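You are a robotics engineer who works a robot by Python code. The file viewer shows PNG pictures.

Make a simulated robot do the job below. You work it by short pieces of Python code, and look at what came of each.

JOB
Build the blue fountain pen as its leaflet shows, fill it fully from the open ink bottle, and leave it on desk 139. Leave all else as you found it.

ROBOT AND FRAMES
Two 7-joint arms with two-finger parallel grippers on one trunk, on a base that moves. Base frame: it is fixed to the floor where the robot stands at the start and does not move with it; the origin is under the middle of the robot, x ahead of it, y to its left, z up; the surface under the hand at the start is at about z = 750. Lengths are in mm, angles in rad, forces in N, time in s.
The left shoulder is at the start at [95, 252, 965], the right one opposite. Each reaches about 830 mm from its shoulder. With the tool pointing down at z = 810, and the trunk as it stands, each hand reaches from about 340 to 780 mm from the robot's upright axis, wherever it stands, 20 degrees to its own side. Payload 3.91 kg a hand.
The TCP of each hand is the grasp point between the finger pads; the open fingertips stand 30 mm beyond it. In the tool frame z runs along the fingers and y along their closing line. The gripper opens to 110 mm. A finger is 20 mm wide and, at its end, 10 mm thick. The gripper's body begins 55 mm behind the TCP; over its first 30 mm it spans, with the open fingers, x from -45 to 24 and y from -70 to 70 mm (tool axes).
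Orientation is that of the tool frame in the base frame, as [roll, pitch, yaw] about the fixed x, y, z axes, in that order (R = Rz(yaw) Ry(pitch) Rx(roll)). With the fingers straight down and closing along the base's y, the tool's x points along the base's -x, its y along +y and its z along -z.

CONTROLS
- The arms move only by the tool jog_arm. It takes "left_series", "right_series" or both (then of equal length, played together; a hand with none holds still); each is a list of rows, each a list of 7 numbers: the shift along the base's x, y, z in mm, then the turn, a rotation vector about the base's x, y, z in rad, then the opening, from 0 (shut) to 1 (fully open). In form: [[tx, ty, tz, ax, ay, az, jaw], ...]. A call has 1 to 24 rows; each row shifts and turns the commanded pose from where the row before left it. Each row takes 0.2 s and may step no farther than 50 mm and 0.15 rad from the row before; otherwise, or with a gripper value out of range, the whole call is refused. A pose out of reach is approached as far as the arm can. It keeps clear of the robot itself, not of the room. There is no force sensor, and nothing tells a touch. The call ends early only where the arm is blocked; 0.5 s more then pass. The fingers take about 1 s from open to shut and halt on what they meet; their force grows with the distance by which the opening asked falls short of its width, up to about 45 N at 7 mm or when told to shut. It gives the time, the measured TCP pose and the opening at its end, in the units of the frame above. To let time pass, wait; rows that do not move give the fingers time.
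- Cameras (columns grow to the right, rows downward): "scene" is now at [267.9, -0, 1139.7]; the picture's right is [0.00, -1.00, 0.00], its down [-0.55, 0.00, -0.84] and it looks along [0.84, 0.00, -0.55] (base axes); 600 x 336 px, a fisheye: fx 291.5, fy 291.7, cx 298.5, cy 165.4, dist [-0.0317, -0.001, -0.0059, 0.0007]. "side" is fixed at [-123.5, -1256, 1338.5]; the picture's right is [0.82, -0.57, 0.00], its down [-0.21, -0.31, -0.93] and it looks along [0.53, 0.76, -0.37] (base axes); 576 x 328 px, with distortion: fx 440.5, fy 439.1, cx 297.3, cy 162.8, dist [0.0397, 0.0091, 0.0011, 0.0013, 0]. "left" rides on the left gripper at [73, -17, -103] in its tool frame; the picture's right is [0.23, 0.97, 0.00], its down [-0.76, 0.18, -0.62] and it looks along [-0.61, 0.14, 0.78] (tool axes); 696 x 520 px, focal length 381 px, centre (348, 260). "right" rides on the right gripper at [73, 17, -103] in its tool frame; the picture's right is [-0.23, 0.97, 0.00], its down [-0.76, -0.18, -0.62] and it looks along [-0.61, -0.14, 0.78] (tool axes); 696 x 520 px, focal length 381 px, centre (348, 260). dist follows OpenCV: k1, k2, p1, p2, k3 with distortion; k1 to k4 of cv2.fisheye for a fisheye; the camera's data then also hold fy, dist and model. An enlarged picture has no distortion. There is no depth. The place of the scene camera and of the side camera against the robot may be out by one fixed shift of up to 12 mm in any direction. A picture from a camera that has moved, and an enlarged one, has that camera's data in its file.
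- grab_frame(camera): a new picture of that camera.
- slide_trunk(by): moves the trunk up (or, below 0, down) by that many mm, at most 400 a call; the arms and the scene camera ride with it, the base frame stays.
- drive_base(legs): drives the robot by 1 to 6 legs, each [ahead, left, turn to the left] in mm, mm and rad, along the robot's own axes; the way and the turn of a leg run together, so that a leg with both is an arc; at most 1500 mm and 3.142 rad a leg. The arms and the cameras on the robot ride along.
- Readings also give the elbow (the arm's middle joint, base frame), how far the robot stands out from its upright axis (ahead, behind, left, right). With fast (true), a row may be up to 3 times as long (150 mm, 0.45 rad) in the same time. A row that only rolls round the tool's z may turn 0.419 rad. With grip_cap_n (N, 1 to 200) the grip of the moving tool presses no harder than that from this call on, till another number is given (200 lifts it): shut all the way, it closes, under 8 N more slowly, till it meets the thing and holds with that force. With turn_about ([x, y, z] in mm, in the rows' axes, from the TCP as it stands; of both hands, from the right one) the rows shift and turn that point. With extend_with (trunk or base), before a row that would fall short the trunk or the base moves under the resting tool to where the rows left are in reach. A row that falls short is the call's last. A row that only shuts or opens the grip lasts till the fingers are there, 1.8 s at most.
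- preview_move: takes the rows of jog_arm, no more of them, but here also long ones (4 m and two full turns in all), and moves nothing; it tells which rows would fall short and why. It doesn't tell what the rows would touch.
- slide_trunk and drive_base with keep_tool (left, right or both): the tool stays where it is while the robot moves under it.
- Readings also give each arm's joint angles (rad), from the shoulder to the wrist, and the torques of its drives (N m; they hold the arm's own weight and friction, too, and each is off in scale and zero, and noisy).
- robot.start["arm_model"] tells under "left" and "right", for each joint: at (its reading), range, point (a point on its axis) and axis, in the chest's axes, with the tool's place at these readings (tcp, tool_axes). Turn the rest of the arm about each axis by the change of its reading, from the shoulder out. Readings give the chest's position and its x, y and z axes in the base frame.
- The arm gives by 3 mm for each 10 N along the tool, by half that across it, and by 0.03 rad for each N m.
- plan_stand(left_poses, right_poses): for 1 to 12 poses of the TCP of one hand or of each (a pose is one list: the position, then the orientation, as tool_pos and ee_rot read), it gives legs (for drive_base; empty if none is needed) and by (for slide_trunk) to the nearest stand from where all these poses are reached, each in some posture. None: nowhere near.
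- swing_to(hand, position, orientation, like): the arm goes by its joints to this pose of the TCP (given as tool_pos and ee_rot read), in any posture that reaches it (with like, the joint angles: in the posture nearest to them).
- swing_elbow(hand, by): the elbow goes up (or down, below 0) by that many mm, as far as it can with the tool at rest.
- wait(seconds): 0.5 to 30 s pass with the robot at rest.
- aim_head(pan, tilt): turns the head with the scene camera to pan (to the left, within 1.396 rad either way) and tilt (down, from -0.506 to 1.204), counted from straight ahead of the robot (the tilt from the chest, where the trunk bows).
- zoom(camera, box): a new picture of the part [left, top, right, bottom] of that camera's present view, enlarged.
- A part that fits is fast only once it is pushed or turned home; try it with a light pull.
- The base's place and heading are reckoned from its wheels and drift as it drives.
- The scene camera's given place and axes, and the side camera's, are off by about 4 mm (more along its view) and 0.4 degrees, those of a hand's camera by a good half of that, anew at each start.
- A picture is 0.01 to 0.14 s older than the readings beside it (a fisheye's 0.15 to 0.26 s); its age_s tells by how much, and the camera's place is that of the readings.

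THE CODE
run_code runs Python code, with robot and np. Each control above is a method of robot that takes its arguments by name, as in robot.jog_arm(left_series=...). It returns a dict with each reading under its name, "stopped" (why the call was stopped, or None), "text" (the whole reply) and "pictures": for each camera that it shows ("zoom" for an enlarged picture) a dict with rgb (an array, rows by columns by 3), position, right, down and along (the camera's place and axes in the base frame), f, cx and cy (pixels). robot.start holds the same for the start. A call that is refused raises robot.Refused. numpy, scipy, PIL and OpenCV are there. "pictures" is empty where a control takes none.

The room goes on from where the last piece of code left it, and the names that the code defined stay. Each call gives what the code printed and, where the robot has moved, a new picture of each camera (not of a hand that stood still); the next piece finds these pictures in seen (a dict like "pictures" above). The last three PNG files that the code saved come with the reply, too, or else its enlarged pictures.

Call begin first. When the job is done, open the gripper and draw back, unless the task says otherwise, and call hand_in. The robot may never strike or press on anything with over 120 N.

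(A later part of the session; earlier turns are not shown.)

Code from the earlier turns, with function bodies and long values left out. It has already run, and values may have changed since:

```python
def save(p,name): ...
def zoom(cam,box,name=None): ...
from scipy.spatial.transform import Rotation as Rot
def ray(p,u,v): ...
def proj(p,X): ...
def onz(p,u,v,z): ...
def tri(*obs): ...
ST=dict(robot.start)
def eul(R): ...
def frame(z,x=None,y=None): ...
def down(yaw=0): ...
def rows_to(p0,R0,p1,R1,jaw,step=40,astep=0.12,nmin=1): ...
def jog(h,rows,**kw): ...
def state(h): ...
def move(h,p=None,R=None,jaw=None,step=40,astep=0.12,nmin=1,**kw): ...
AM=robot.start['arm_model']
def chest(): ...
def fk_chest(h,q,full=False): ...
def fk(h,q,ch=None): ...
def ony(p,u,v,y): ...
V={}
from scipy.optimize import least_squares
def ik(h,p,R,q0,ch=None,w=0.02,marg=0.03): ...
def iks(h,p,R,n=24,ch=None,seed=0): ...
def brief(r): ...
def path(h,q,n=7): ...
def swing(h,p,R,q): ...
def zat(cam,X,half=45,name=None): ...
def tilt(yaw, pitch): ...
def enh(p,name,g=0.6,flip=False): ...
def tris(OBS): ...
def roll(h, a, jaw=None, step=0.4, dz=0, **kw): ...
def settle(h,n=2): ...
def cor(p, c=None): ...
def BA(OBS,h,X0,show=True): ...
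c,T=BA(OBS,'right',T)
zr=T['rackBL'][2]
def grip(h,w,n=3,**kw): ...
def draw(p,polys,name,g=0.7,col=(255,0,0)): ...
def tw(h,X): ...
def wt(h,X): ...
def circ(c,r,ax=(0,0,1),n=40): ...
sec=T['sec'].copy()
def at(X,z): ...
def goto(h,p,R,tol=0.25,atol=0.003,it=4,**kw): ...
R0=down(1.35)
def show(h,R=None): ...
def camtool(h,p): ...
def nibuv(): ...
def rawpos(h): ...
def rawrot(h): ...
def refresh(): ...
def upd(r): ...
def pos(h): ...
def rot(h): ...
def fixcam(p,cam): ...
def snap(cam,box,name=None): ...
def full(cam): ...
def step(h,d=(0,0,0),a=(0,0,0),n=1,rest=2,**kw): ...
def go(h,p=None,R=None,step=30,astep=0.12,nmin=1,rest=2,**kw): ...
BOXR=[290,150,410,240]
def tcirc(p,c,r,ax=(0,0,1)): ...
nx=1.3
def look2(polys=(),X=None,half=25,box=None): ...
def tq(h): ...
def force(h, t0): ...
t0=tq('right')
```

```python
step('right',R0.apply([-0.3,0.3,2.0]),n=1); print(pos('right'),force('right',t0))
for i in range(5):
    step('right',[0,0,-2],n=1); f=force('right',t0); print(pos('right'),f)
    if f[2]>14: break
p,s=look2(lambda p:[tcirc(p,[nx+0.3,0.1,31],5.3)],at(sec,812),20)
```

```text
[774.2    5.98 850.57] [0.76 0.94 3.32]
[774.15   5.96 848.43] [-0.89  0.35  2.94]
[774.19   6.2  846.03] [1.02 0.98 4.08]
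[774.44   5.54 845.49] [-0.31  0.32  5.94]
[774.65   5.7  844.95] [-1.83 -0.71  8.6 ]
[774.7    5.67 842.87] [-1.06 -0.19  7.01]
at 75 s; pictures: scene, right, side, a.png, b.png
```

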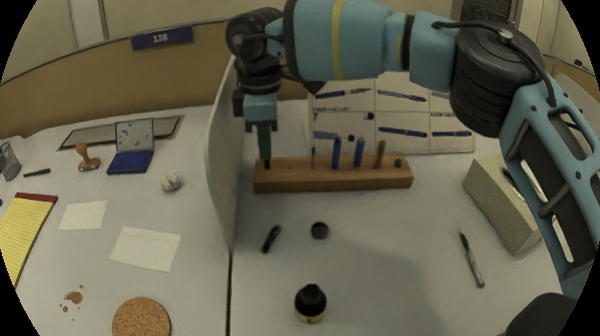

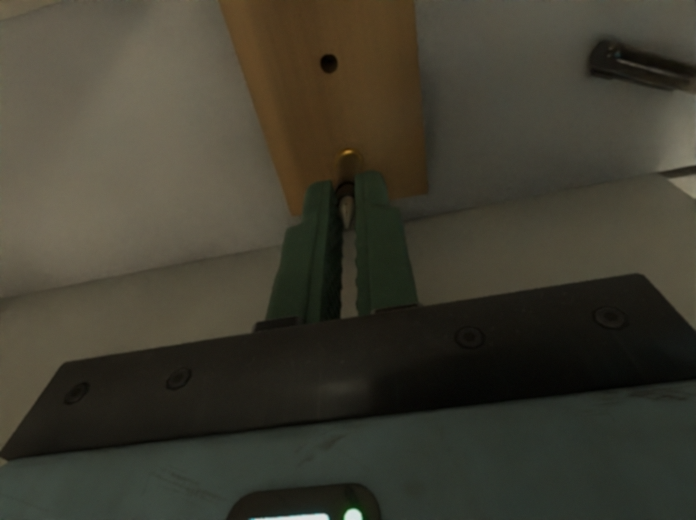

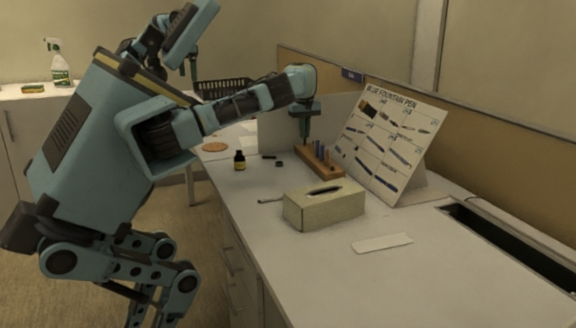

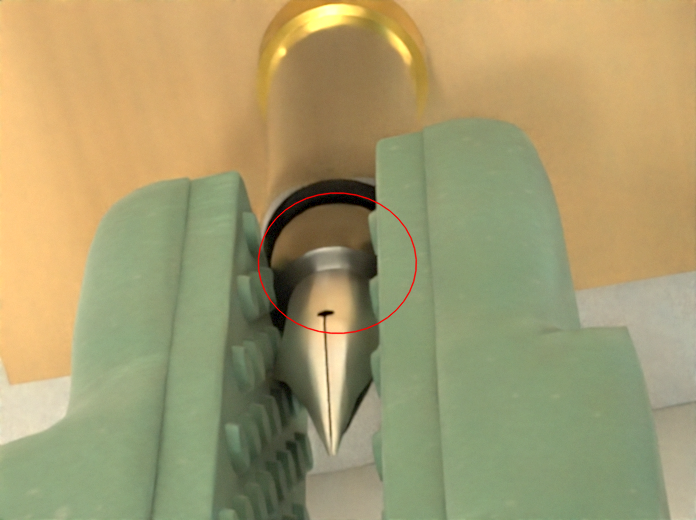

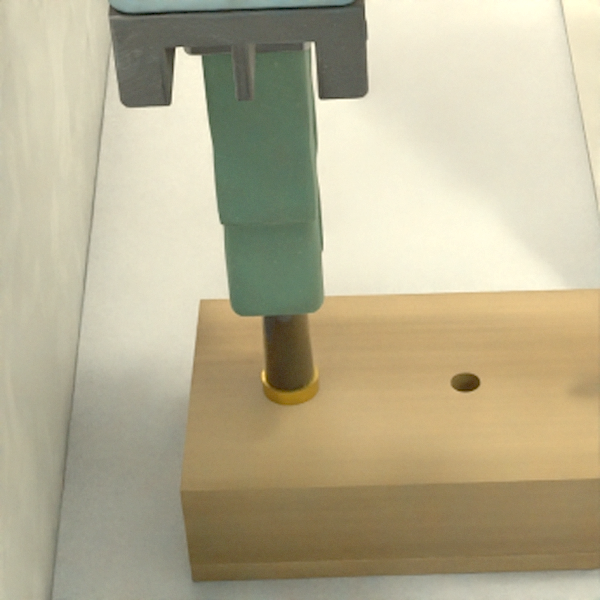

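```python
for i in range(7):
    step('right',[0,0,-1.5],n=1); f=force('right',t0); print(pos('right'),f,ST['right_width'])
    if f[2]>20: break
p,s=look2(lambda p:[tcirc(p,[nx+0.3,0.1,31],5.3)],at(sec,812),20)
```

```text
[774.7    6.18 840.67] [-1.25 -0.26  6.92] 7.7
[774.83   5.91 840.93] [-1.1  -0.51  9.26] 7.7
[774.34   6.21 838.95] [-1.92 -1.11 11.48] 7.7
[774.3    6.19 839.15] [-3.89 -2.11 15.16] 7.8
[774.22   6.55 838.98] [-1.11 -0.73 14.79] 8.0
[773.54   6.99 839.8 ] [-6.06 -2.62 19.35] 8.0
[773.21   6.99 838.75] [-5.96 -2.43 20.95] 8.0
at 80 s; pictures: scene, side, a.png, b.png
```

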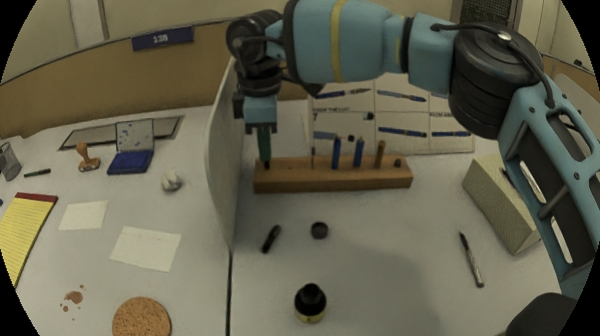

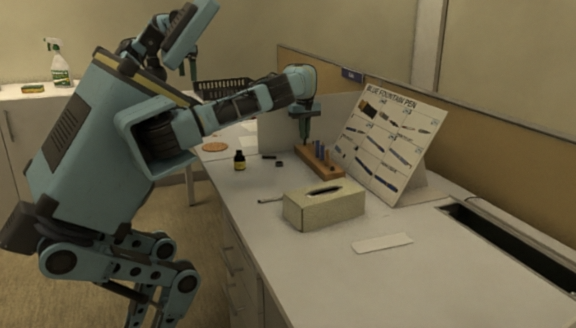

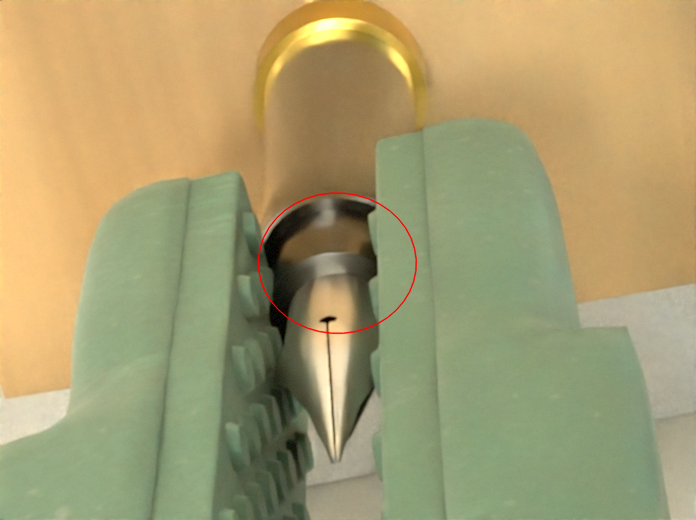

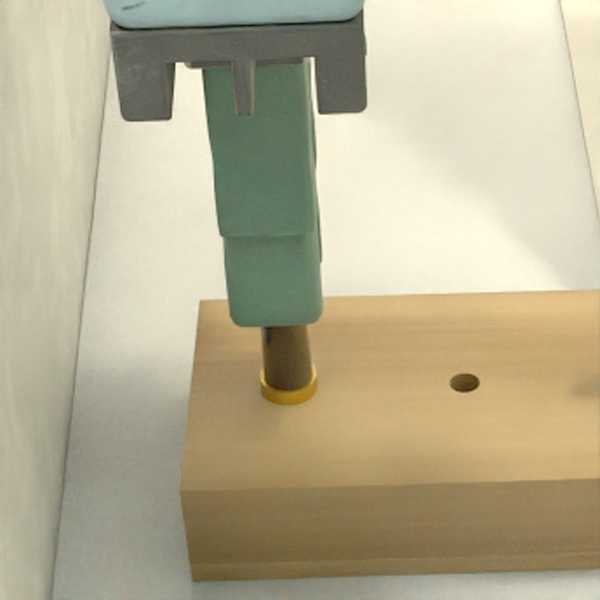

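```python
for i in range(10):
    step('right',[0,0,2.5],n=1); f=force('right',t0); print(pos('right'),f,ST['right_width'])
    if pos('right')[2]>843: break
p,s=look2(lambda p:[tcirc(p,[nx+0.3,0.1,31],5.3)],at(sec,800),20)
```

```text
[773.56   6.9  838.68] [-3.41 -0.92 16.79] 8.0
[773.58   7.11 839.1 ] [-3.24 -0.83 13.36] 8.0
[774.15   6.02 839.29] [-3.56 -0.6   8.15] 8.0
[773.97   6.13 839.56] [1.67 1.31 1.66] 8.0
[774.84   6.11 841.94] [ 1.75  1.55 -1.29] 8.0
[774.91   6.77 844.07] [ 2.15  1.5  -1.31] 8.0
at 84 s; pictures: scene, right, side, a.png, b.png
```

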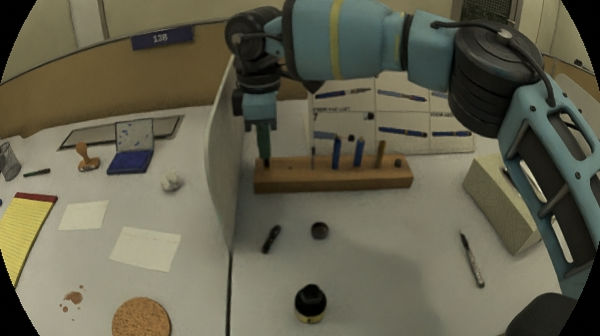

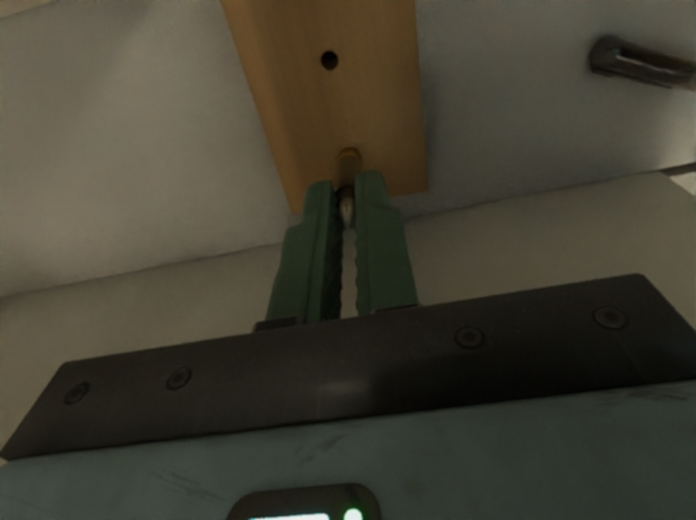

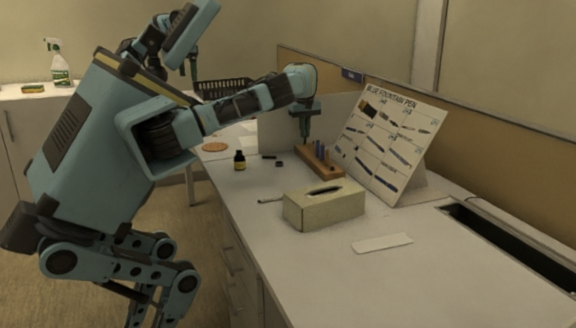

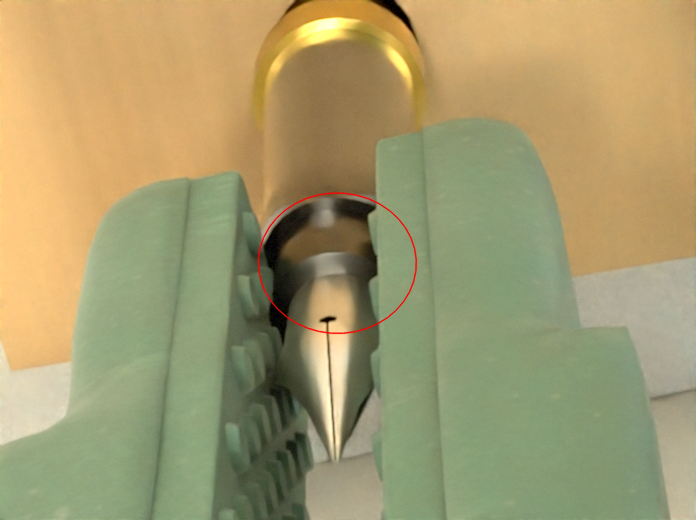

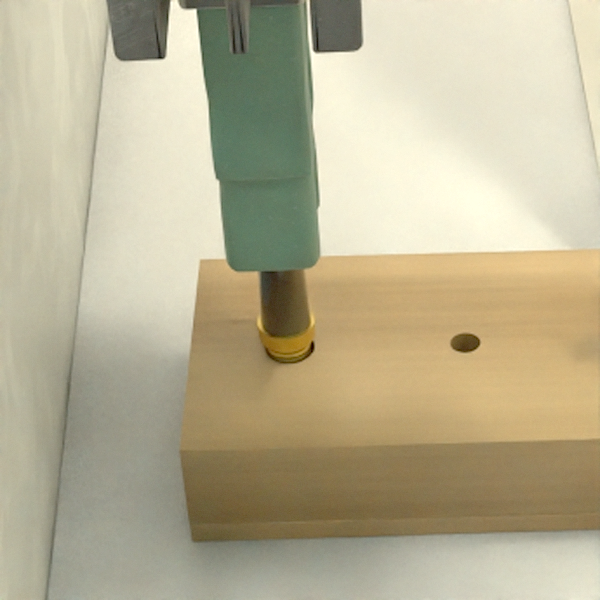

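```python
step('right',[0,0,-5],n=3); print(pos('right'),force('right',t0))
grip('right',24,n=2)
step('right',[0,0,35],n=4)
go('right',[765,-40,880],R0)
p=zat('right',at(sec,812),45); enh(p,'a.png'); enh(zat('scene',at(sec,805),20),'b.png')
```

```text
[775.23   5.7  842.23] [-1.23 -0.56  5.52]
right width 23.8 [774.74   6.41 838.53]
right at [765.43 -40.26 879.31] err [ 0.43 -0.26 -0.69] [0.0006, 0.0049, 0.0069] raw [ 0.67 -0.84  0.89] w 23.8
at 88 s; pictures: scene, right, side, a.png, b.png
```

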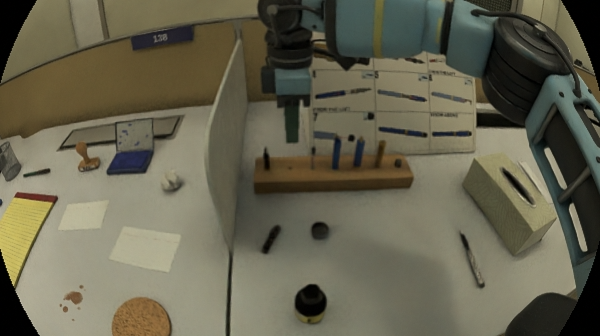

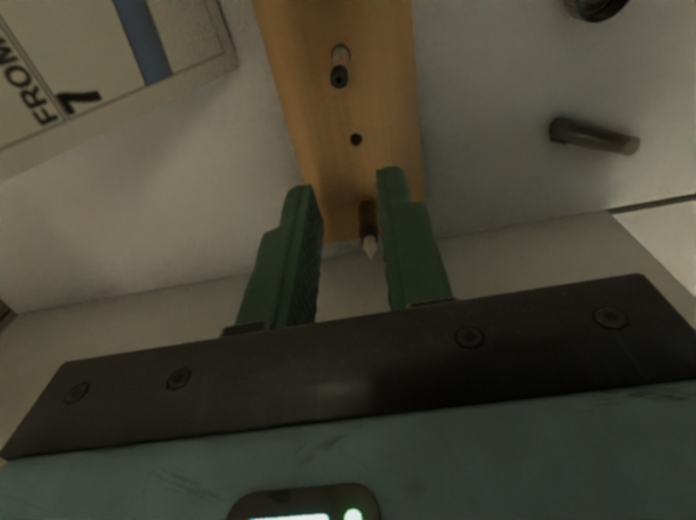

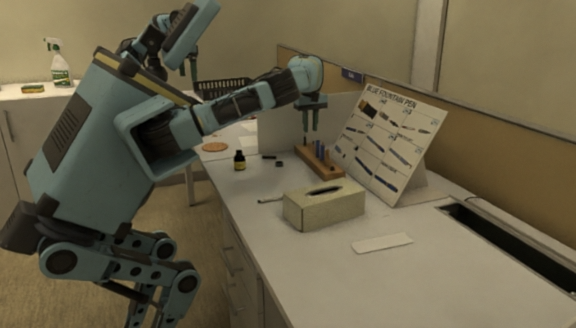

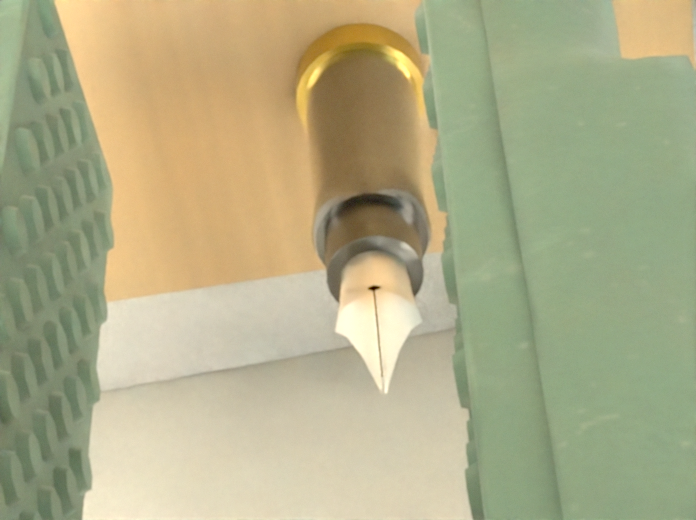

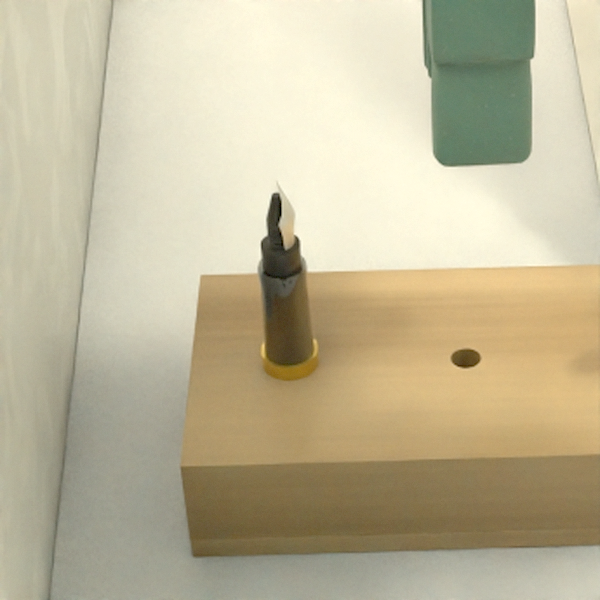

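```python
def vise(heading,camup,incl=0.0):
    z=np.array([np.cos(heading)*np.cos(incl),np.sin(heading)*np.cos(incl),-np.sin(incl)])
    return frame(z,x=[0,0,1 if camup else -1])
state('left')
for hd in(-0.6,-0.9):
  for nm,p,up in(('W',[590,-110,900],False),('B',[507,16,860],True)):
    print(hd,nm)
    for m,q,e in iks('left',p,vise(hd,up),n=14)[:6]: print('  ',round(m,2),q,e.round())
```

```text
left [ 500.15  401.06 1031.19] [3.141, -0.001, 3.139] w 109.9 q [2.834, 1.093, -1.445, 2.054, 2.176, -2.0, 1.115] elb [357.3, 635.3, 1076.4]
-0.6 W
   0.18 [ 1.32 -0.22 -1.17  1.89 -0.49 -1.13  0.82] [421. 254. 728.]
   0.03 [ 1.02 -0.37 -1.    1.89  2.6   0.96 -2.67] [338. 209. 696.]
   0.03 [ 1.81 -0.1  -1.5   1.89  2.83  1.34 -1.8 ] [515. 289. 841.]
-0.6 B
   0.12 [ 1.21  0.16 -1.35  2.4  -0.6  -1.3  -2.25] [397. 378. 692.]
   0.12 [ 0.77 -0.   -1.08  2.4  -0.57 -1.02 -2.7 ] [268. 326. 642.]
   0.12 [ 0.93  0.07 -1.17  2.4  -0.6  -1.12 -2.53] [316. 349. 652.]
   0.03 [ 0.24 -0.37 -0.86  2.4  -0.23 -0.74  2.76] [111. 212. 686.]
   0.03 [ 0.32 -0.31 -0.88  2.4   2.83  0.76 -0.23] [130. 230. 671.]
-0.9 W
   0.2 [ 1.19 -0.2  -0.96  1.94 -0.05 -0.85  0.36] [392. 263. 703.]
   0.03 [ 0.97 -0.37 -0.82  1.94  0.02 -0.85 -0.03] [326. 212. 690.]
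-0.9 B
   0.08 [ 0.43 -0.29 -0.69  2.43  0.27 -0.97  2.61] [167. 241. 659.]
   0.08 [ 1.17  0.3  -1.17  2.43 -0.22 -0.94 -2.41] [386. 425. 693.]
   0.08 [ 1.16  0.3  -1.17  2.43 -0.22 -0.94 -2.42] [384. 424. 692.]
   0.08 [ 1.54  0.39 -1.48  2.43 -0.36 -1.05 -1.97] [465. 451. 773.]
   0.03 [ 1.38  0.36 -1.34  2.43  2.83  1.    1.  ] [434. 444. 736.]
at 88 s; pictures: none, as the robot has not moved
```

```python
go('right',[700,-110,920],R0)
CH={0:chest()}
for k in(80,160):
    r=upd(robot.slide_trunk(by=80)); brief(r); CH[k]=chest(); print(ST['chest position'],ST['chest axes'],ST['trunk travel left (down, up)'],ST['stands out']); state('right'); state('left')
```

```text
right at [ 699.18 -112.17  920.68] err [-0.82 -2.17  0.68] [0.0012, -0.0029, -0.0003] raw [0.32 0.87 0.42] w 23.8
[181.7, 102.2, 1061.9] [[0.8391, -0.0023, -0.5439], [0.0028, 1.0, 0.0], [0.5439, -0.0015, 0.8391]] [-310.0, 204.0] [641.0, 314.0, 600.0, 487.0]
right [ 699.6  -109.39  998.67] [-3.14, 0.003, -1.792] w 23.8 q [2.37, 0.606, -1.501, 1.436, -1.412, 1.785, 2.644] elb [477.3, -314.4, 1115.5]
left [ 500.3   401.91 1110.23] [3.141, -0.003, 3.139] w 109.9 q [2.716, 1.07, -1.426, 2.011, 2.14, -2.009, 1.091] elb [352.4, 630.2, 1155.1]
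[168.8, 102.2, 1131.4] [[0.8832, -0.0025, -0.469], [0.0028, 1.0, 0.0], [0.469, -0.0013, 0.8832]] [-390.0, 124.0] [641.0, 295.0, 594.0, 479.0]
right [ 700.   -108.81 1078.36] [-3.14, 0.003, -1.792] w 23.8 q [2.175, 0.553, -1.304, 1.358, -1.539, 1.908, 2.613] elb [480.1, -301.2, 1164.8]
left [ 500.51  400.96 1189.05] [3.141, -0.003, 3.137] w 109.9 q [2.641, 1.038, -1.443, 1.955, 2.126, -2.018, 1.063] elb [345.9, 626.6, 1233.7]
at 93 s; pictures: scene, right, left, side
```

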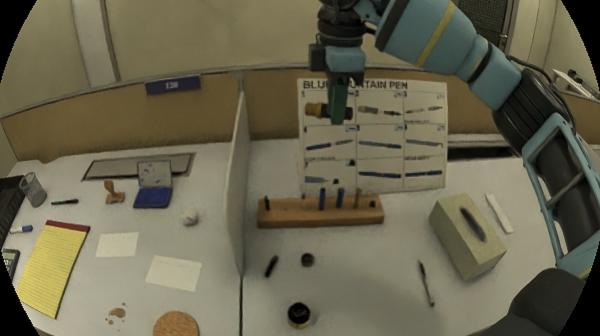

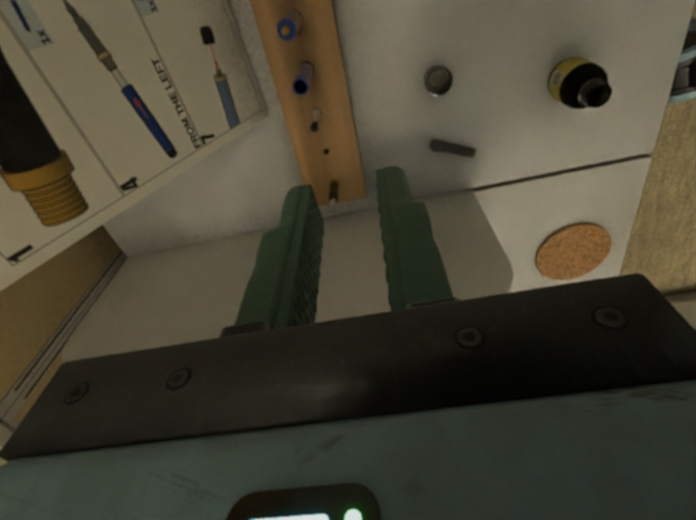

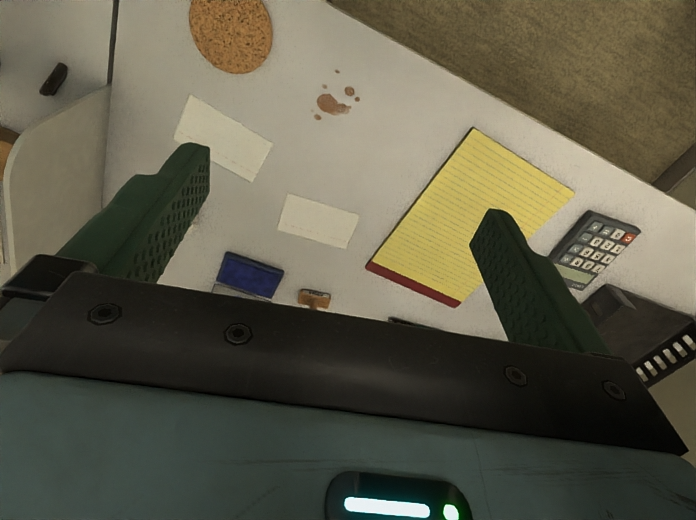

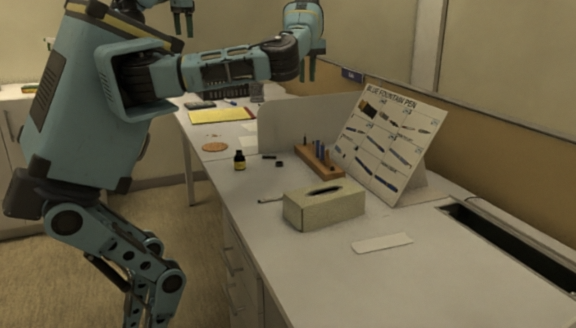

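```python
def ike(h,p,R,q0,ez,ch=None,marg=0.02):
    rg=np.array(AM[h]['range']); lo=rg[:,0]+marg; hi=rg[:,1]-marg
    Rm=R.as_matrix(); q0=np.clip(q0,lo+1e-4,hi-1e-4); ch=ch or chest(); p=np.array(p,float)
    def f(q):
        pp,Rt,pts,_=fk(h,q,ch)
        return np.r_[(pp-p)/10,Rot.from_matrix(Rt@Rm.T).as_rotvec()*20,(pts[3][2]-ez)/500]
    s=least_squares(f,q0,bounds=(lo,hi),max_nfev=60); r=f(s.x)
    return s.x,np.linalg.norm(r[:3])*10,np.linalg.norm(r[3:6])/20
for hd in(-0.8,-1.1,-1.4):
  for nm,p,up in(('W',[560,-60,970],False),('B',[507,16,860],True)):
    for ez in(900,1000):
      for q0 in([1.5,0.4,-1.4,2.1,-0.3,-1,0.8 if not up else -2.2],[1.5,0.4,-1.4,2.1,2.6,1,-2 if not up else 1]):
        q,e,ea=ike('left',p,vise(hd,up),np.array(q0),ez)
        if e<1 and ea<0.01: print(hd,nm,q,fk('left',q)[2][3].round(),fk('left',q)[2][5].round())
```

```text
-0.8 W [ 1.32  0.16 -1.41  2.   -0.45 -0.91  1.2 ] [436. 377. 900.] [428.  76. 970.]
-0.8 W [ 1.32  0.16 -1.41  2.    2.69  0.91 -1.94] [436. 377. 900.] [428.  76. 970.]
-0.8 W [ 1.7   0.16 -1.75  2.   -0.45 -1.09  1.64] [ 497.  376. 1000.] [428.  76. 970.]
-0.8 W [ 1.7   0.16 -1.75  2.    2.69  1.09 -1.5 ] [ 497.  376. 1000.] [428.  76. 970.]
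-0.8 B [ 1.31  0.4  -1.77  2.07 -0.88 -0.97 -1.5 ] [415. 456. 900.] [375. 152. 860.]
-0.8 B [ 1.31  0.4  -1.77  2.07  2.26  0.97  1.64] [415. 456. 900.] [375. 152. 860.]
-0.8 B [ 1.74  0.21 -2.21  2.07 -0.78 -1.33 -1.15] [ 495.  400. 1000.] [375. 152. 860.]
-0.8 B [ 1.74  0.21 -2.21  2.07  2.37  1.33  2.  ] [ 495.  400. 1000.] [375. 152. 860.]
-1.1 W [ 1.3   0.25 -1.29  1.96 -0.1  -0.49  0.92] [431. 407. 900.] [474. 109. 970.]
-1.1 W [ 1.46  0.28 -1.46  1.96  2.84  0.53 -1.87] [460. 416. 940.] [474. 109. 970.]
-1.1 W [ 1.69  0.28 -1.69  1.96 -0.49 -0.62  1.67] [ 492.  416. 1000.] [474. 109. 970.]
-1.1 W [ 1.69  0.28 -1.69  1.96  2.65  0.62 -1.47] [ 492.  416. 1000.] [474. 109. 970.]
-1.1 B [ 1.25  0.51 -1.6   2.03 -0.94 -0.46 -1.44] [396. 491. 900.] [421. 185. 860.]
-1.1 B [ 1.25  0.51 -1.6   2.03  2.2   0.46  1.7 ] [396. 491. 900.] [421. 185. 860.]
-1.1 B [ 1.72  0.38 -2.12  2.03 -1.02 -0.86 -1.01] [ 482.  454. 1000.] [421. 185. 860.]
-1.1 B [ 1.72  0.38 -2.13  2.03  2.12  0.86  2.13] [ 482.  454. 1000.] [421. 185. 860.]
-1.4 W [ 1.28  0.26 -1.17  1.84  1.15 -0.3  -0.27] [430. 412. 900.] [528. 127. 970.]
-1.4 W [ 1.6   0.33 -1.52  1.84  2.84  0.1  -1.72] [478. 432. 978.] [528. 127. 970.]
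-1.4 W [ 1.68  0.33 -1.61  1.84 -0.82 -0.15  2.  ] [ 488.  432. 1000.] [528. 127. 970.]
-1.4 W [ 1.68  0.33 -1.61  1.84  2.32  0.15 -1.14] [ 488.  432. 1000.] [528. 127. 970.]
-1.4 B [ 1.22  0.54 -1.45  1.92  0.26  0.07 -2.61] [391. 498. 900.] [475. 203. 860.]
-1.4 B [ 1.18  0.53 -1.4   1.92  2.84 -0.07  1.06] [384. 497. 892.] [475. 203. 860.]
-1.4 B [ 1.25  0.54 -1.49  1.92  0.65  0.09 -2.98] [398. 499. 907.] [475. 203. 860.]
-1.4 B [ 1.18  0.53 -1.4   1.92  2.84 -0.07  1.06] [384. 497. 892.] [475. 203. 860.]
at 93 s; pictures: none, as the robot has not moved
```

```python
HD=-0.9; RLd=vise(HD,False); RLu=vise(HD,True); zl=RLd.apply([0,0,1])
W=np.array([560,-60,945.])
pl=W-zl*110+[0,0,60]
q,e,ea=ike('left',pl,RLd,np.array([1.45,0.2,-1.5,2.0,-0.4,-0.8,1.35]),960); print(pl,q,e); path('left',q,9)
qL=q
for z in(1000,1060):
    q,e,ea=ik('right',at(W,z),down(-0.25),np.array([2.4,0.6,-1.5,1.9,-1.3,1.7,-1.5])); print(q,e,fk('right',q)[2][3])
```

```text
[ 491.62   26.17 1005.  ] [ 1.52  0.44 -1.59  2.42 -0.4  -1.04  1.34] 1.3406493525361334e-13
   tcp [ 501.  401. 1188.] elb [ 348.  625. 1232.] wr [ 501.  400. 1378.] z [-0.  0. -1.] x [-1.    0.01  0.  ]
   tcp [ 558.  379. 1135.] elb [ 380.  610. 1217.] wr [ 527.  359. 1321.] z [ 0.17  0.11 -0.98] x [-0.99 -0.02 -0.17]
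   tcp [ 605.  351. 1086.] elb [ 409.  593. 1194.] wr [ 538.  321. 1261.] z [ 0.35  0.16 -0.92] x [-0.94  0.04 -0.35]
   tcp [ 638.  310. 1043.] elb [ 434.  575. 1164.] wr [ 535.  286. 1201.] z [ 0.54  0.13 -0.83] x [-0.84  0.14 -0.52]
   tcp [ 652.  256. 1008.] elb [ 453.  556. 1129.] wr [ 520.  255. 1145.] z [ 0.69  0.01 -0.72] x [-0.7   0.24 -0.67]
   tcp [644. 193. 984.] elb [ 466.  536. 1090.] wr [ 494.  228. 1096.] z [ 0.79 -0.19 -0.59] x [-0.52  0.3  -0.8 ]
   tcp [612. 127. 975.] elb [ 471.  514. 1047.] wr [ 459.  206. 1055.] z [ 0.8  -0.41 -0.43] x [-0.33  0.28 -0.9 ]
   tcp [559.  69. 981.] elb [ 467.  492. 1003.] wr [ 418.  188. 1025.] z [ 0.74 -0.63 -0.23] x [-0.15  0.18 -0.97]
   tcp [ 492.   26. 1005.] elb [456. 469. 960.] wr [ 373.  175. 1005.] z [ 0.62 -0.78 -0.  ] x [-0. -0. -1.]
[ 2.25  0.72 -1.59  2.02 -1.39  1.61 -1.59] 4.0356241487238495e-05 [ 449.92 -347.92 1173.36]
[ 2.34  0.7  -1.52  1.97 -1.28  1.7  -1.61] 2.2696702354244894e-05 [ 446.98 -342.92 1200.35]
at 93 s; pictures: none, as the robot has not moved
```

```python
p1=np.array([600,200,1130.]); R1=vise(-0.7,False)
q1,e,ea=ike('left',p1,R1,np.array([1.9,0.8,-1.5,2.3,-0.4,-0.8,1.35]),1080); print(q1,e); path('left',q1,9)
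```

```text
[ 1.8   1.01 -1.26  2.47  0.17 -0.76  1.33] 2.5421149729252077e-13
   tcp [ 501.  401. 1188.] elb [ 348.  625. 1232.] wr [ 501.  400. 1378.] z [-0.  0. -1.] x [-1.    0.01  0.  ]
   tcp [ 546.  387. 1156.] elb [ 360.  624. 1216.] wr [ 510.  386. 1343.] z [ 0.19  0.   -0.98] x [-0.98 -0.05 -0.19]
   tcp [ 587.  372. 1132.] elb [ 369.  624. 1198.] wr [ 513.  373. 1308.] z [ 0.39 -0.01 -0.92] x [-0.92 -0.07 -0.39]
   tcp [ 621.  353. 1117.] elb [ 377.  623. 1180.] wr [ 512.  362. 1273.] z [ 0.57 -0.05 -0.82] x [-0.82 -0.06 -0.57]
   tcp [ 645.  329. 1111.] elb [ 383.  622. 1161.] wr [ 508.  351. 1240.] z [ 0.72 -0.12 -0.68] x [-0.69 -0.03 -0.73]
   tcp [ 656.  300. 1110.] elb [ 387.  621. 1141.] wr [ 499.  342. 1209.] z [ 0.83 -0.22 -0.52] x [-0.53 -0.   -0.85]
   tcp [ 653.  266. 1115.] elb [ 389.  621. 1121.] wr [ 487.  334. 1180.] z [ 0.87 -0.36 -0.34] x [-0.36  0.02 -0.93]
   tcp [ 634.  232. 1122.] elb [ 388.  620. 1100.] wr [ 472.  328. 1153.] z [ 0.85 -0.5  -0.16] x [-0.18  0.02 -0.98]
   tcp [ 600.  200. 1130.] elb [ 386.  619. 1080.] wr [ 455.  322. 1130.] z [ 0.76 -0.64 -0.  ] x [-0. -0. -1.]
at 93 s; pictures: none, as the robot has not moved
```

```python
swing('left',p1,R1,q1)
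go('left',[545,80,1080],RLd); go('left',pl,RLd); state('left')
roll('right',-2.4); roll('right',-2.28); state('right')
```

```text
code47:2: UserWarning: Gimbal lock detected. Setting third angle to zero since it is not possible to uniquely determine all angles.
  swing('left',p1,R1,q1)
left [ 600.83  200.13 1130.66] [-0.267, 1.569, -0.966] w 109.9 q [2.122, 1.026, -1.602, 2.463, 0.017, -0.737, 1.592] elb [385.3, 626.2, 1129.7]
left at [ 542.68   79.15 1077.87] err [-2.32 -0.85 -2.13] [0.0009, 0.0069, 0.0045] raw [-1.08 -0.85 -0.27] w 109.9
left at [ 491.46   27.41 1006.77] err [-0.16  1.25  1.77] [-0.002, -0.0032, 0.0007] raw [ 1.24  0.19 -0.37] w 109.9
left [ 491.46   27.41 1006.77] [0.282, 1.566, -0.614] w 109.9 q [1.719, 0.431, -1.756, 2.416, -0.442, -1.112, 1.548] elb [482.2, 466.9, 1012.3]
right [ 699.38 -110.29 1079.17] [3.129, 0.003, 2.885] w 23.8 q [2.278, 0.572, -1.47, 1.356, -1.429, 1.812, -2.077] elb [472.3, -306.0, 1192.4]
at 103 s; pictures: scene, right, left, side
```

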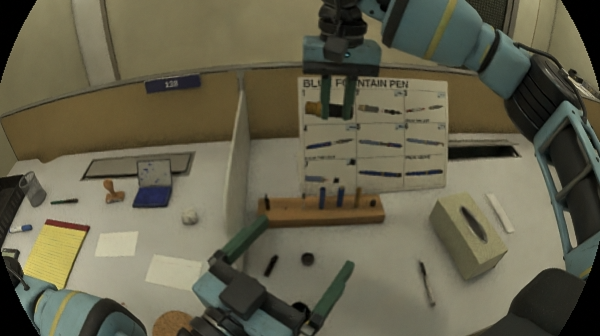

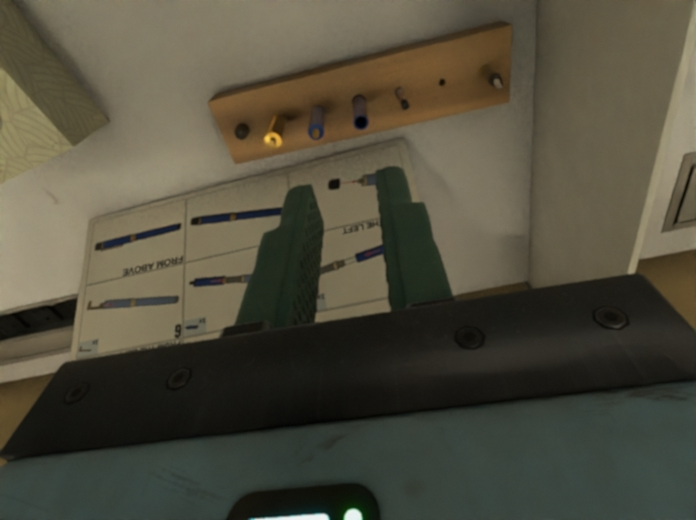

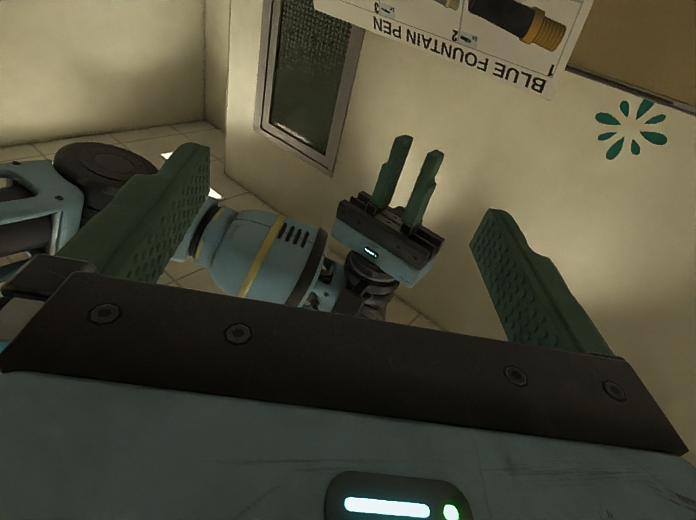

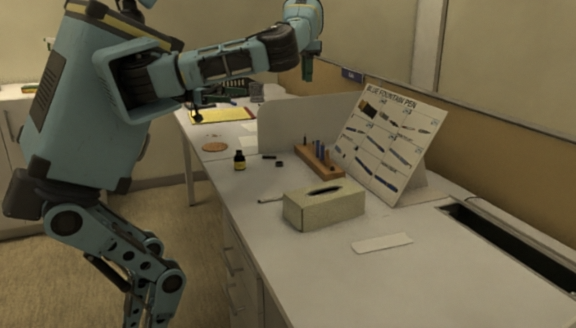

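```python
RD=down(-0.25); conv=T['conv'].copy()
go('right',at(conv,930),RD); go('right',at(conv,870),RD,step=20); state('right')
def fingers(h,w=None):
    w=(ST[h+'_width'] if w is None else w)/2
    return [tw(h,[[10,s*w,-10],[10,s*w,30],[-10,s*w,30],[-10,s*w,-10]]) for s in(1,-1)]
p=snap('right',[270,110,430,230]); V['i1']=p
draw(p,[conv,circ(at(conv,zr),4.3),circ(at(conv,814),3.8)]+fingers('right'),'a.png',col=None)
```

```text
right at [752.6  -77.46 931.98] err [-1.89 -1.35  1.98] [0.0013, 0.0012, 0.0023] raw [-0.    0.16  0.02] w 23.8
right at [754.89 -74.22 867.49] err [ 0.39  1.89 -2.51] [-0.002, -0.0037, 0.0007] raw [0.81 0.72 1.31] w 23.8
right [754.89 -74.22 867.49] [-3.142, 0.004, 2.893] w 23.8 q [1.951, 0.389, -1.581, 1.093, -1.641, 1.477, -2.187] elb [502.1, -251.8, 1089.3]
at 106 s; pictures: scene, right, side, a.png
```

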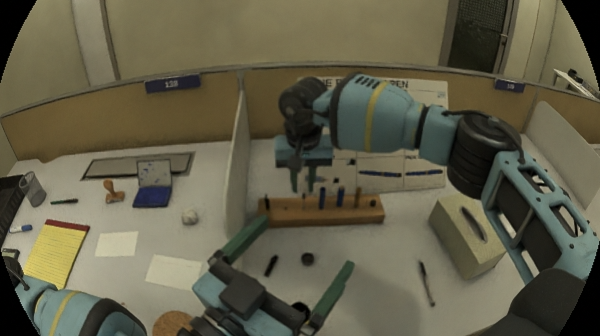

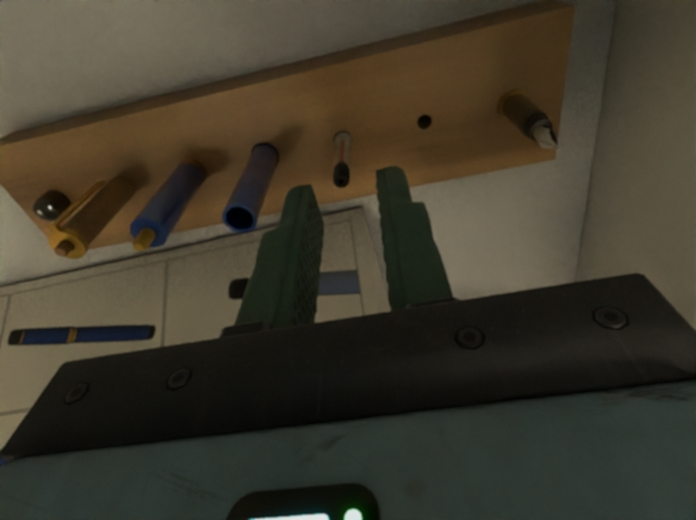

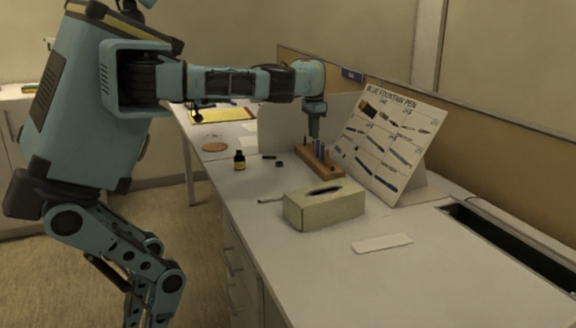

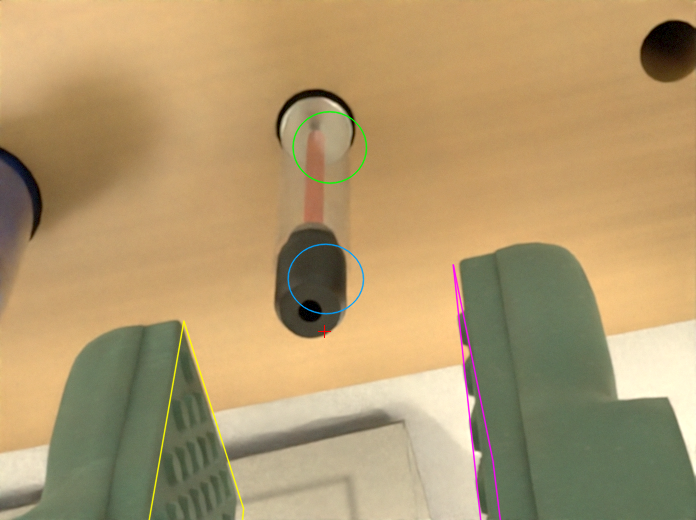

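```python
c2=onz(cor(p),310,311,825.1); print(c2,onz(cor(p),316,127,zr))
go('right',at(c2,848),RD,step=10)
go('right',at(c2,837),RD,step=6)
p=snap('right',[270,130,430,250]); V['i2']=p
draw(p,[c2,circ(at(c2,zr),4.3)]+fingers('right'),'a.png',col=None)
enh(zat('scene',at(c2,810),22),'b.png')
```

```text
[752.03 -76.29 825.1 ] [751.62 -76.35 779.63]
right at [751.78 -75.18 848.76] err [-0.25  1.11  0.76] [0.0012, 0.0007, -0.0036] raw [ 0.32 -1.22 -0.66] w 23.8
right at [752.03 -78.94 838.17] err [ 0.   -2.65  1.17] [0.0003, 0.001, -0.0059] raw [-0.33  1.44  0.83] w 23.8
at 108 s; pictures: scene, right, side, a.png, b.png
```

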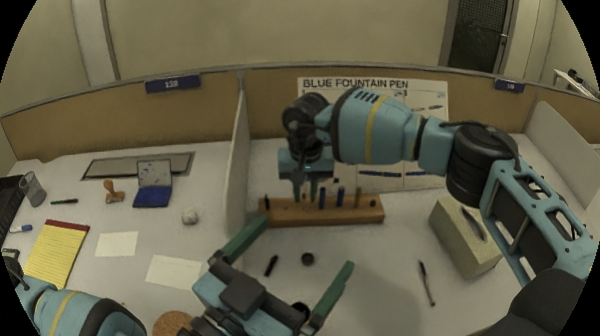

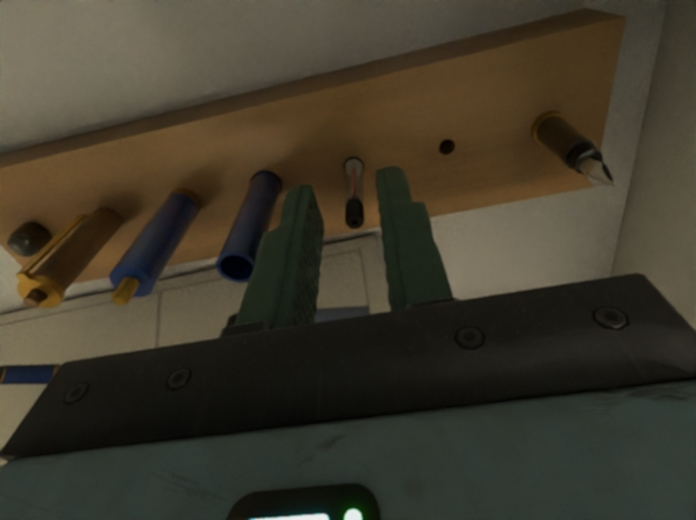

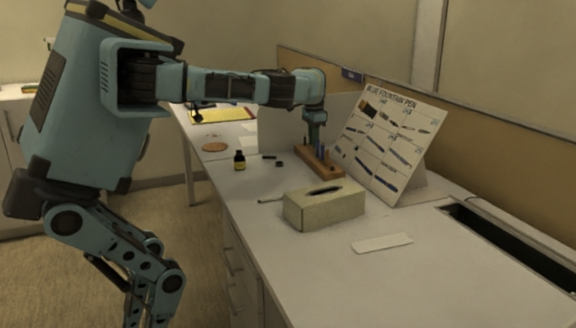

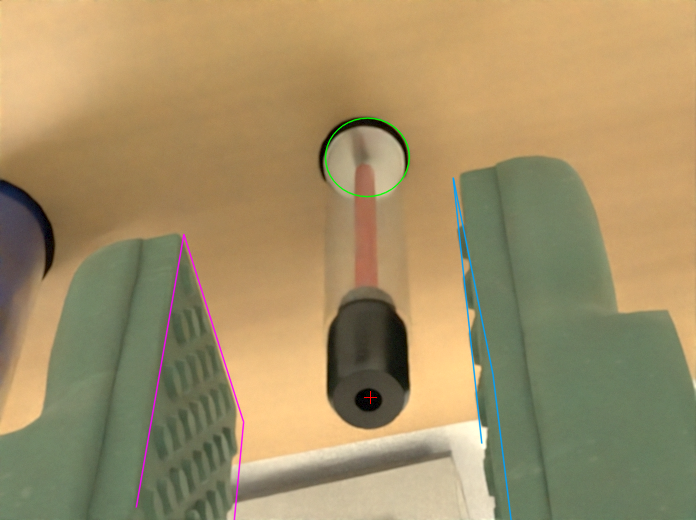

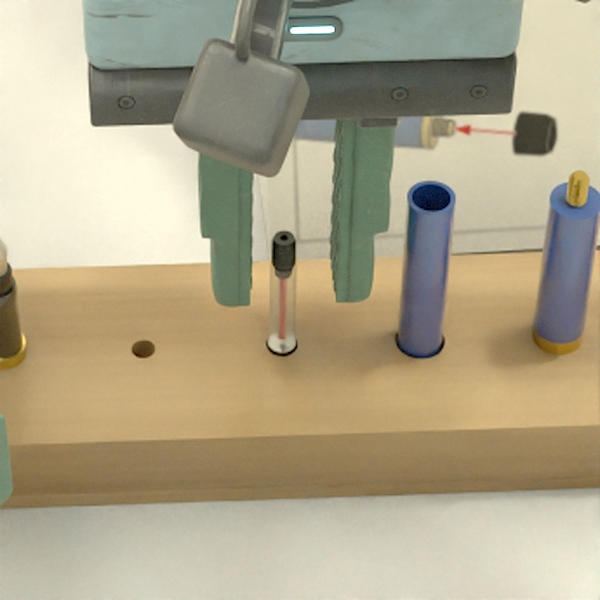

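```python
step('right',[0.3,1.8,-1]); print(pos('right')-c2)
grip('right',0,n=2,grip_cap_n=20); pc=pos('right'); print(wt('right',c2))
V['j1']=snap('right',BOXR); enh(V['j1'],'a.png')
t0=tq('right')
step('right',[0,0,12],n=4); print(pos('right'),force('right',t0))
step('right',[0,0,24],n=6); print(pos('right'),force('right',t0))
step('right',[0,0,24],n=3); print(pos('right'),force('right',t0))
V['j2']=snap('right',[290,120,410,240]); enh(V['j2'],'b.png')
enh(zat('scene',tw('right',[0,0,55]),22),'c.png')
```

```text
[ 1.08 -0.2  11.9 ]
right width 6.4 [752.94 -76.27 836.85]
[ 0.88 -0.24 11.75]
[754.63 -76.2  848.86] [ 2.4   1.1  -2.24]
[755.04 -76.   872.56] [-1.85 -0.07 -0.17]
[753.04 -75.22 896.2 ] [-5.11 -1.61  1.89]
at 115 s; pictures: scene, right, side, a.png, b.png, c.png
```

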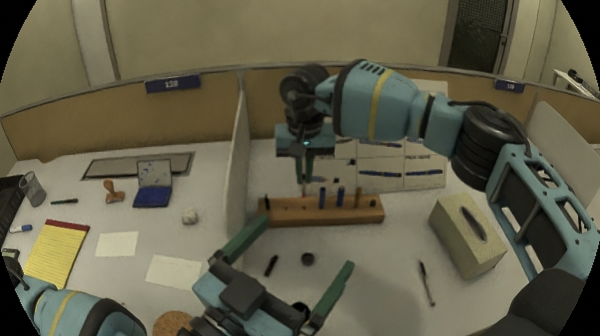

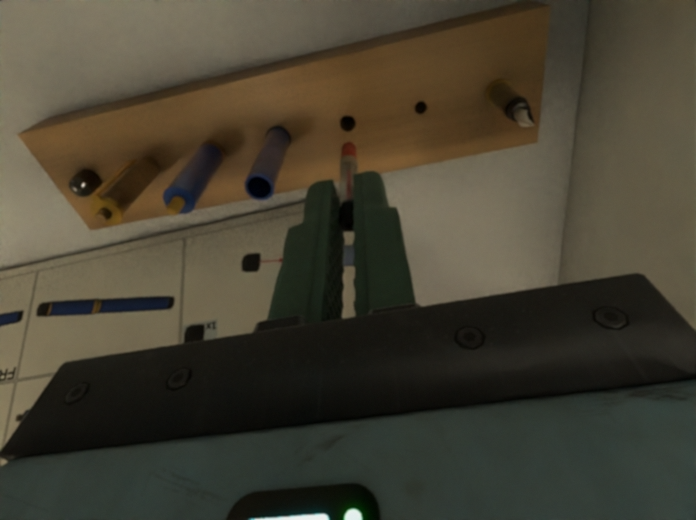

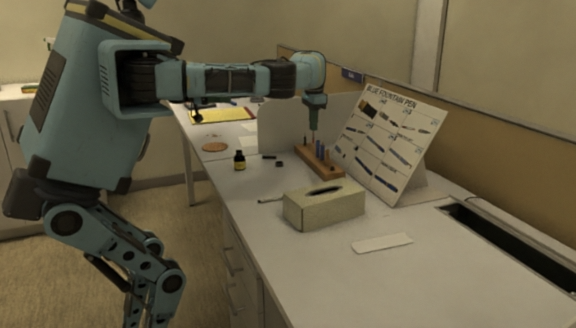

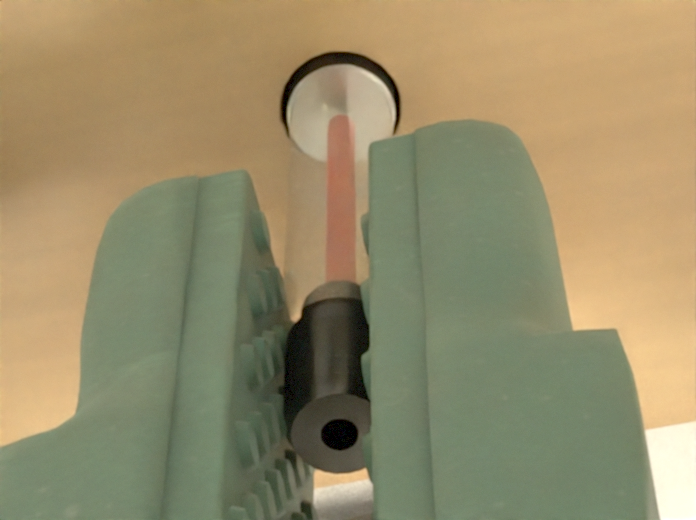

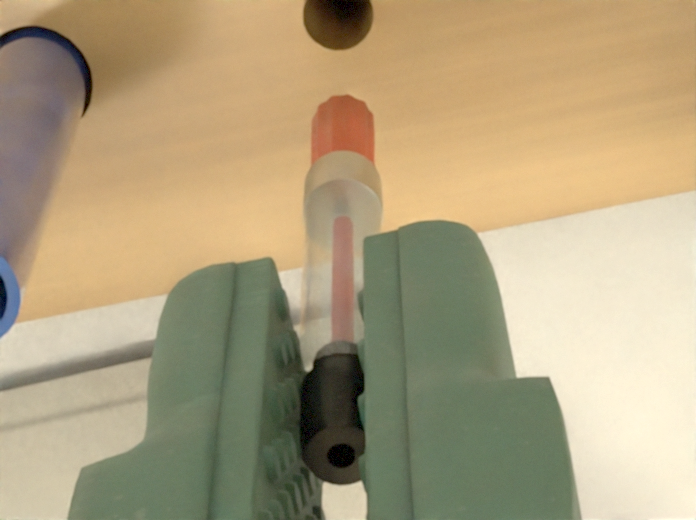

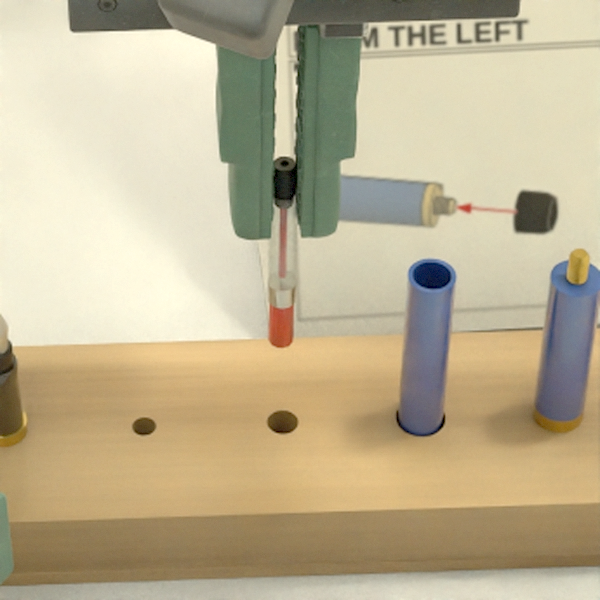

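```python
RH=down(0.67)
go('right',[700,-100,990],RD)
go('right',at(W,993),RH); state('right')
grip('left',40,n=2)
go('left',W-zl*65,RLd); state('left')
r=upd(robot.aim_head(pan=-0.55,tilt=1.0)); brief(r); print(ST['head pan, tilt'])
```

```text
right at [700.43 -99.87 988.19] err [ 0.43  0.13 -1.81] [0.0003, 0.002, -0.0035] raw [0.17 0.17 0.81] w 6.4
right at [559.26 -59.03 993.42] err [-0.74  0.97  0.42] [0.0034, -0.0049, -0.004] raw [0.14 0.83 0.18] w 6.4
right [559.26 -59.03 993.42] [-3.141, 0.005, -2.475] w 6.4 q [2.136, 0.721, -1.466, 2.033, -1.454, 1.679, -2.489] elb [455.9, -351.5, 1144.3]
left width 39.8 [ 493.47   27.95 1005.97]
left at [520.46  -9.05 945.34] err [0.86 0.03 0.34] [0.0062, -0.0045, 0.0035] raw [-1.16 -1.05  0.16] w 39.8
left [520.46  -9.05 945.34] [1.946, 1.562, 1.051] w 39.8 q [1.634, 0.337, -1.806, 2.18, -0.581, -1.016, 1.632] elb [477.1, 434.6, 977.7]
[-0.552, 0.998]
at 122 s; pictures: scene, right, left, side
```

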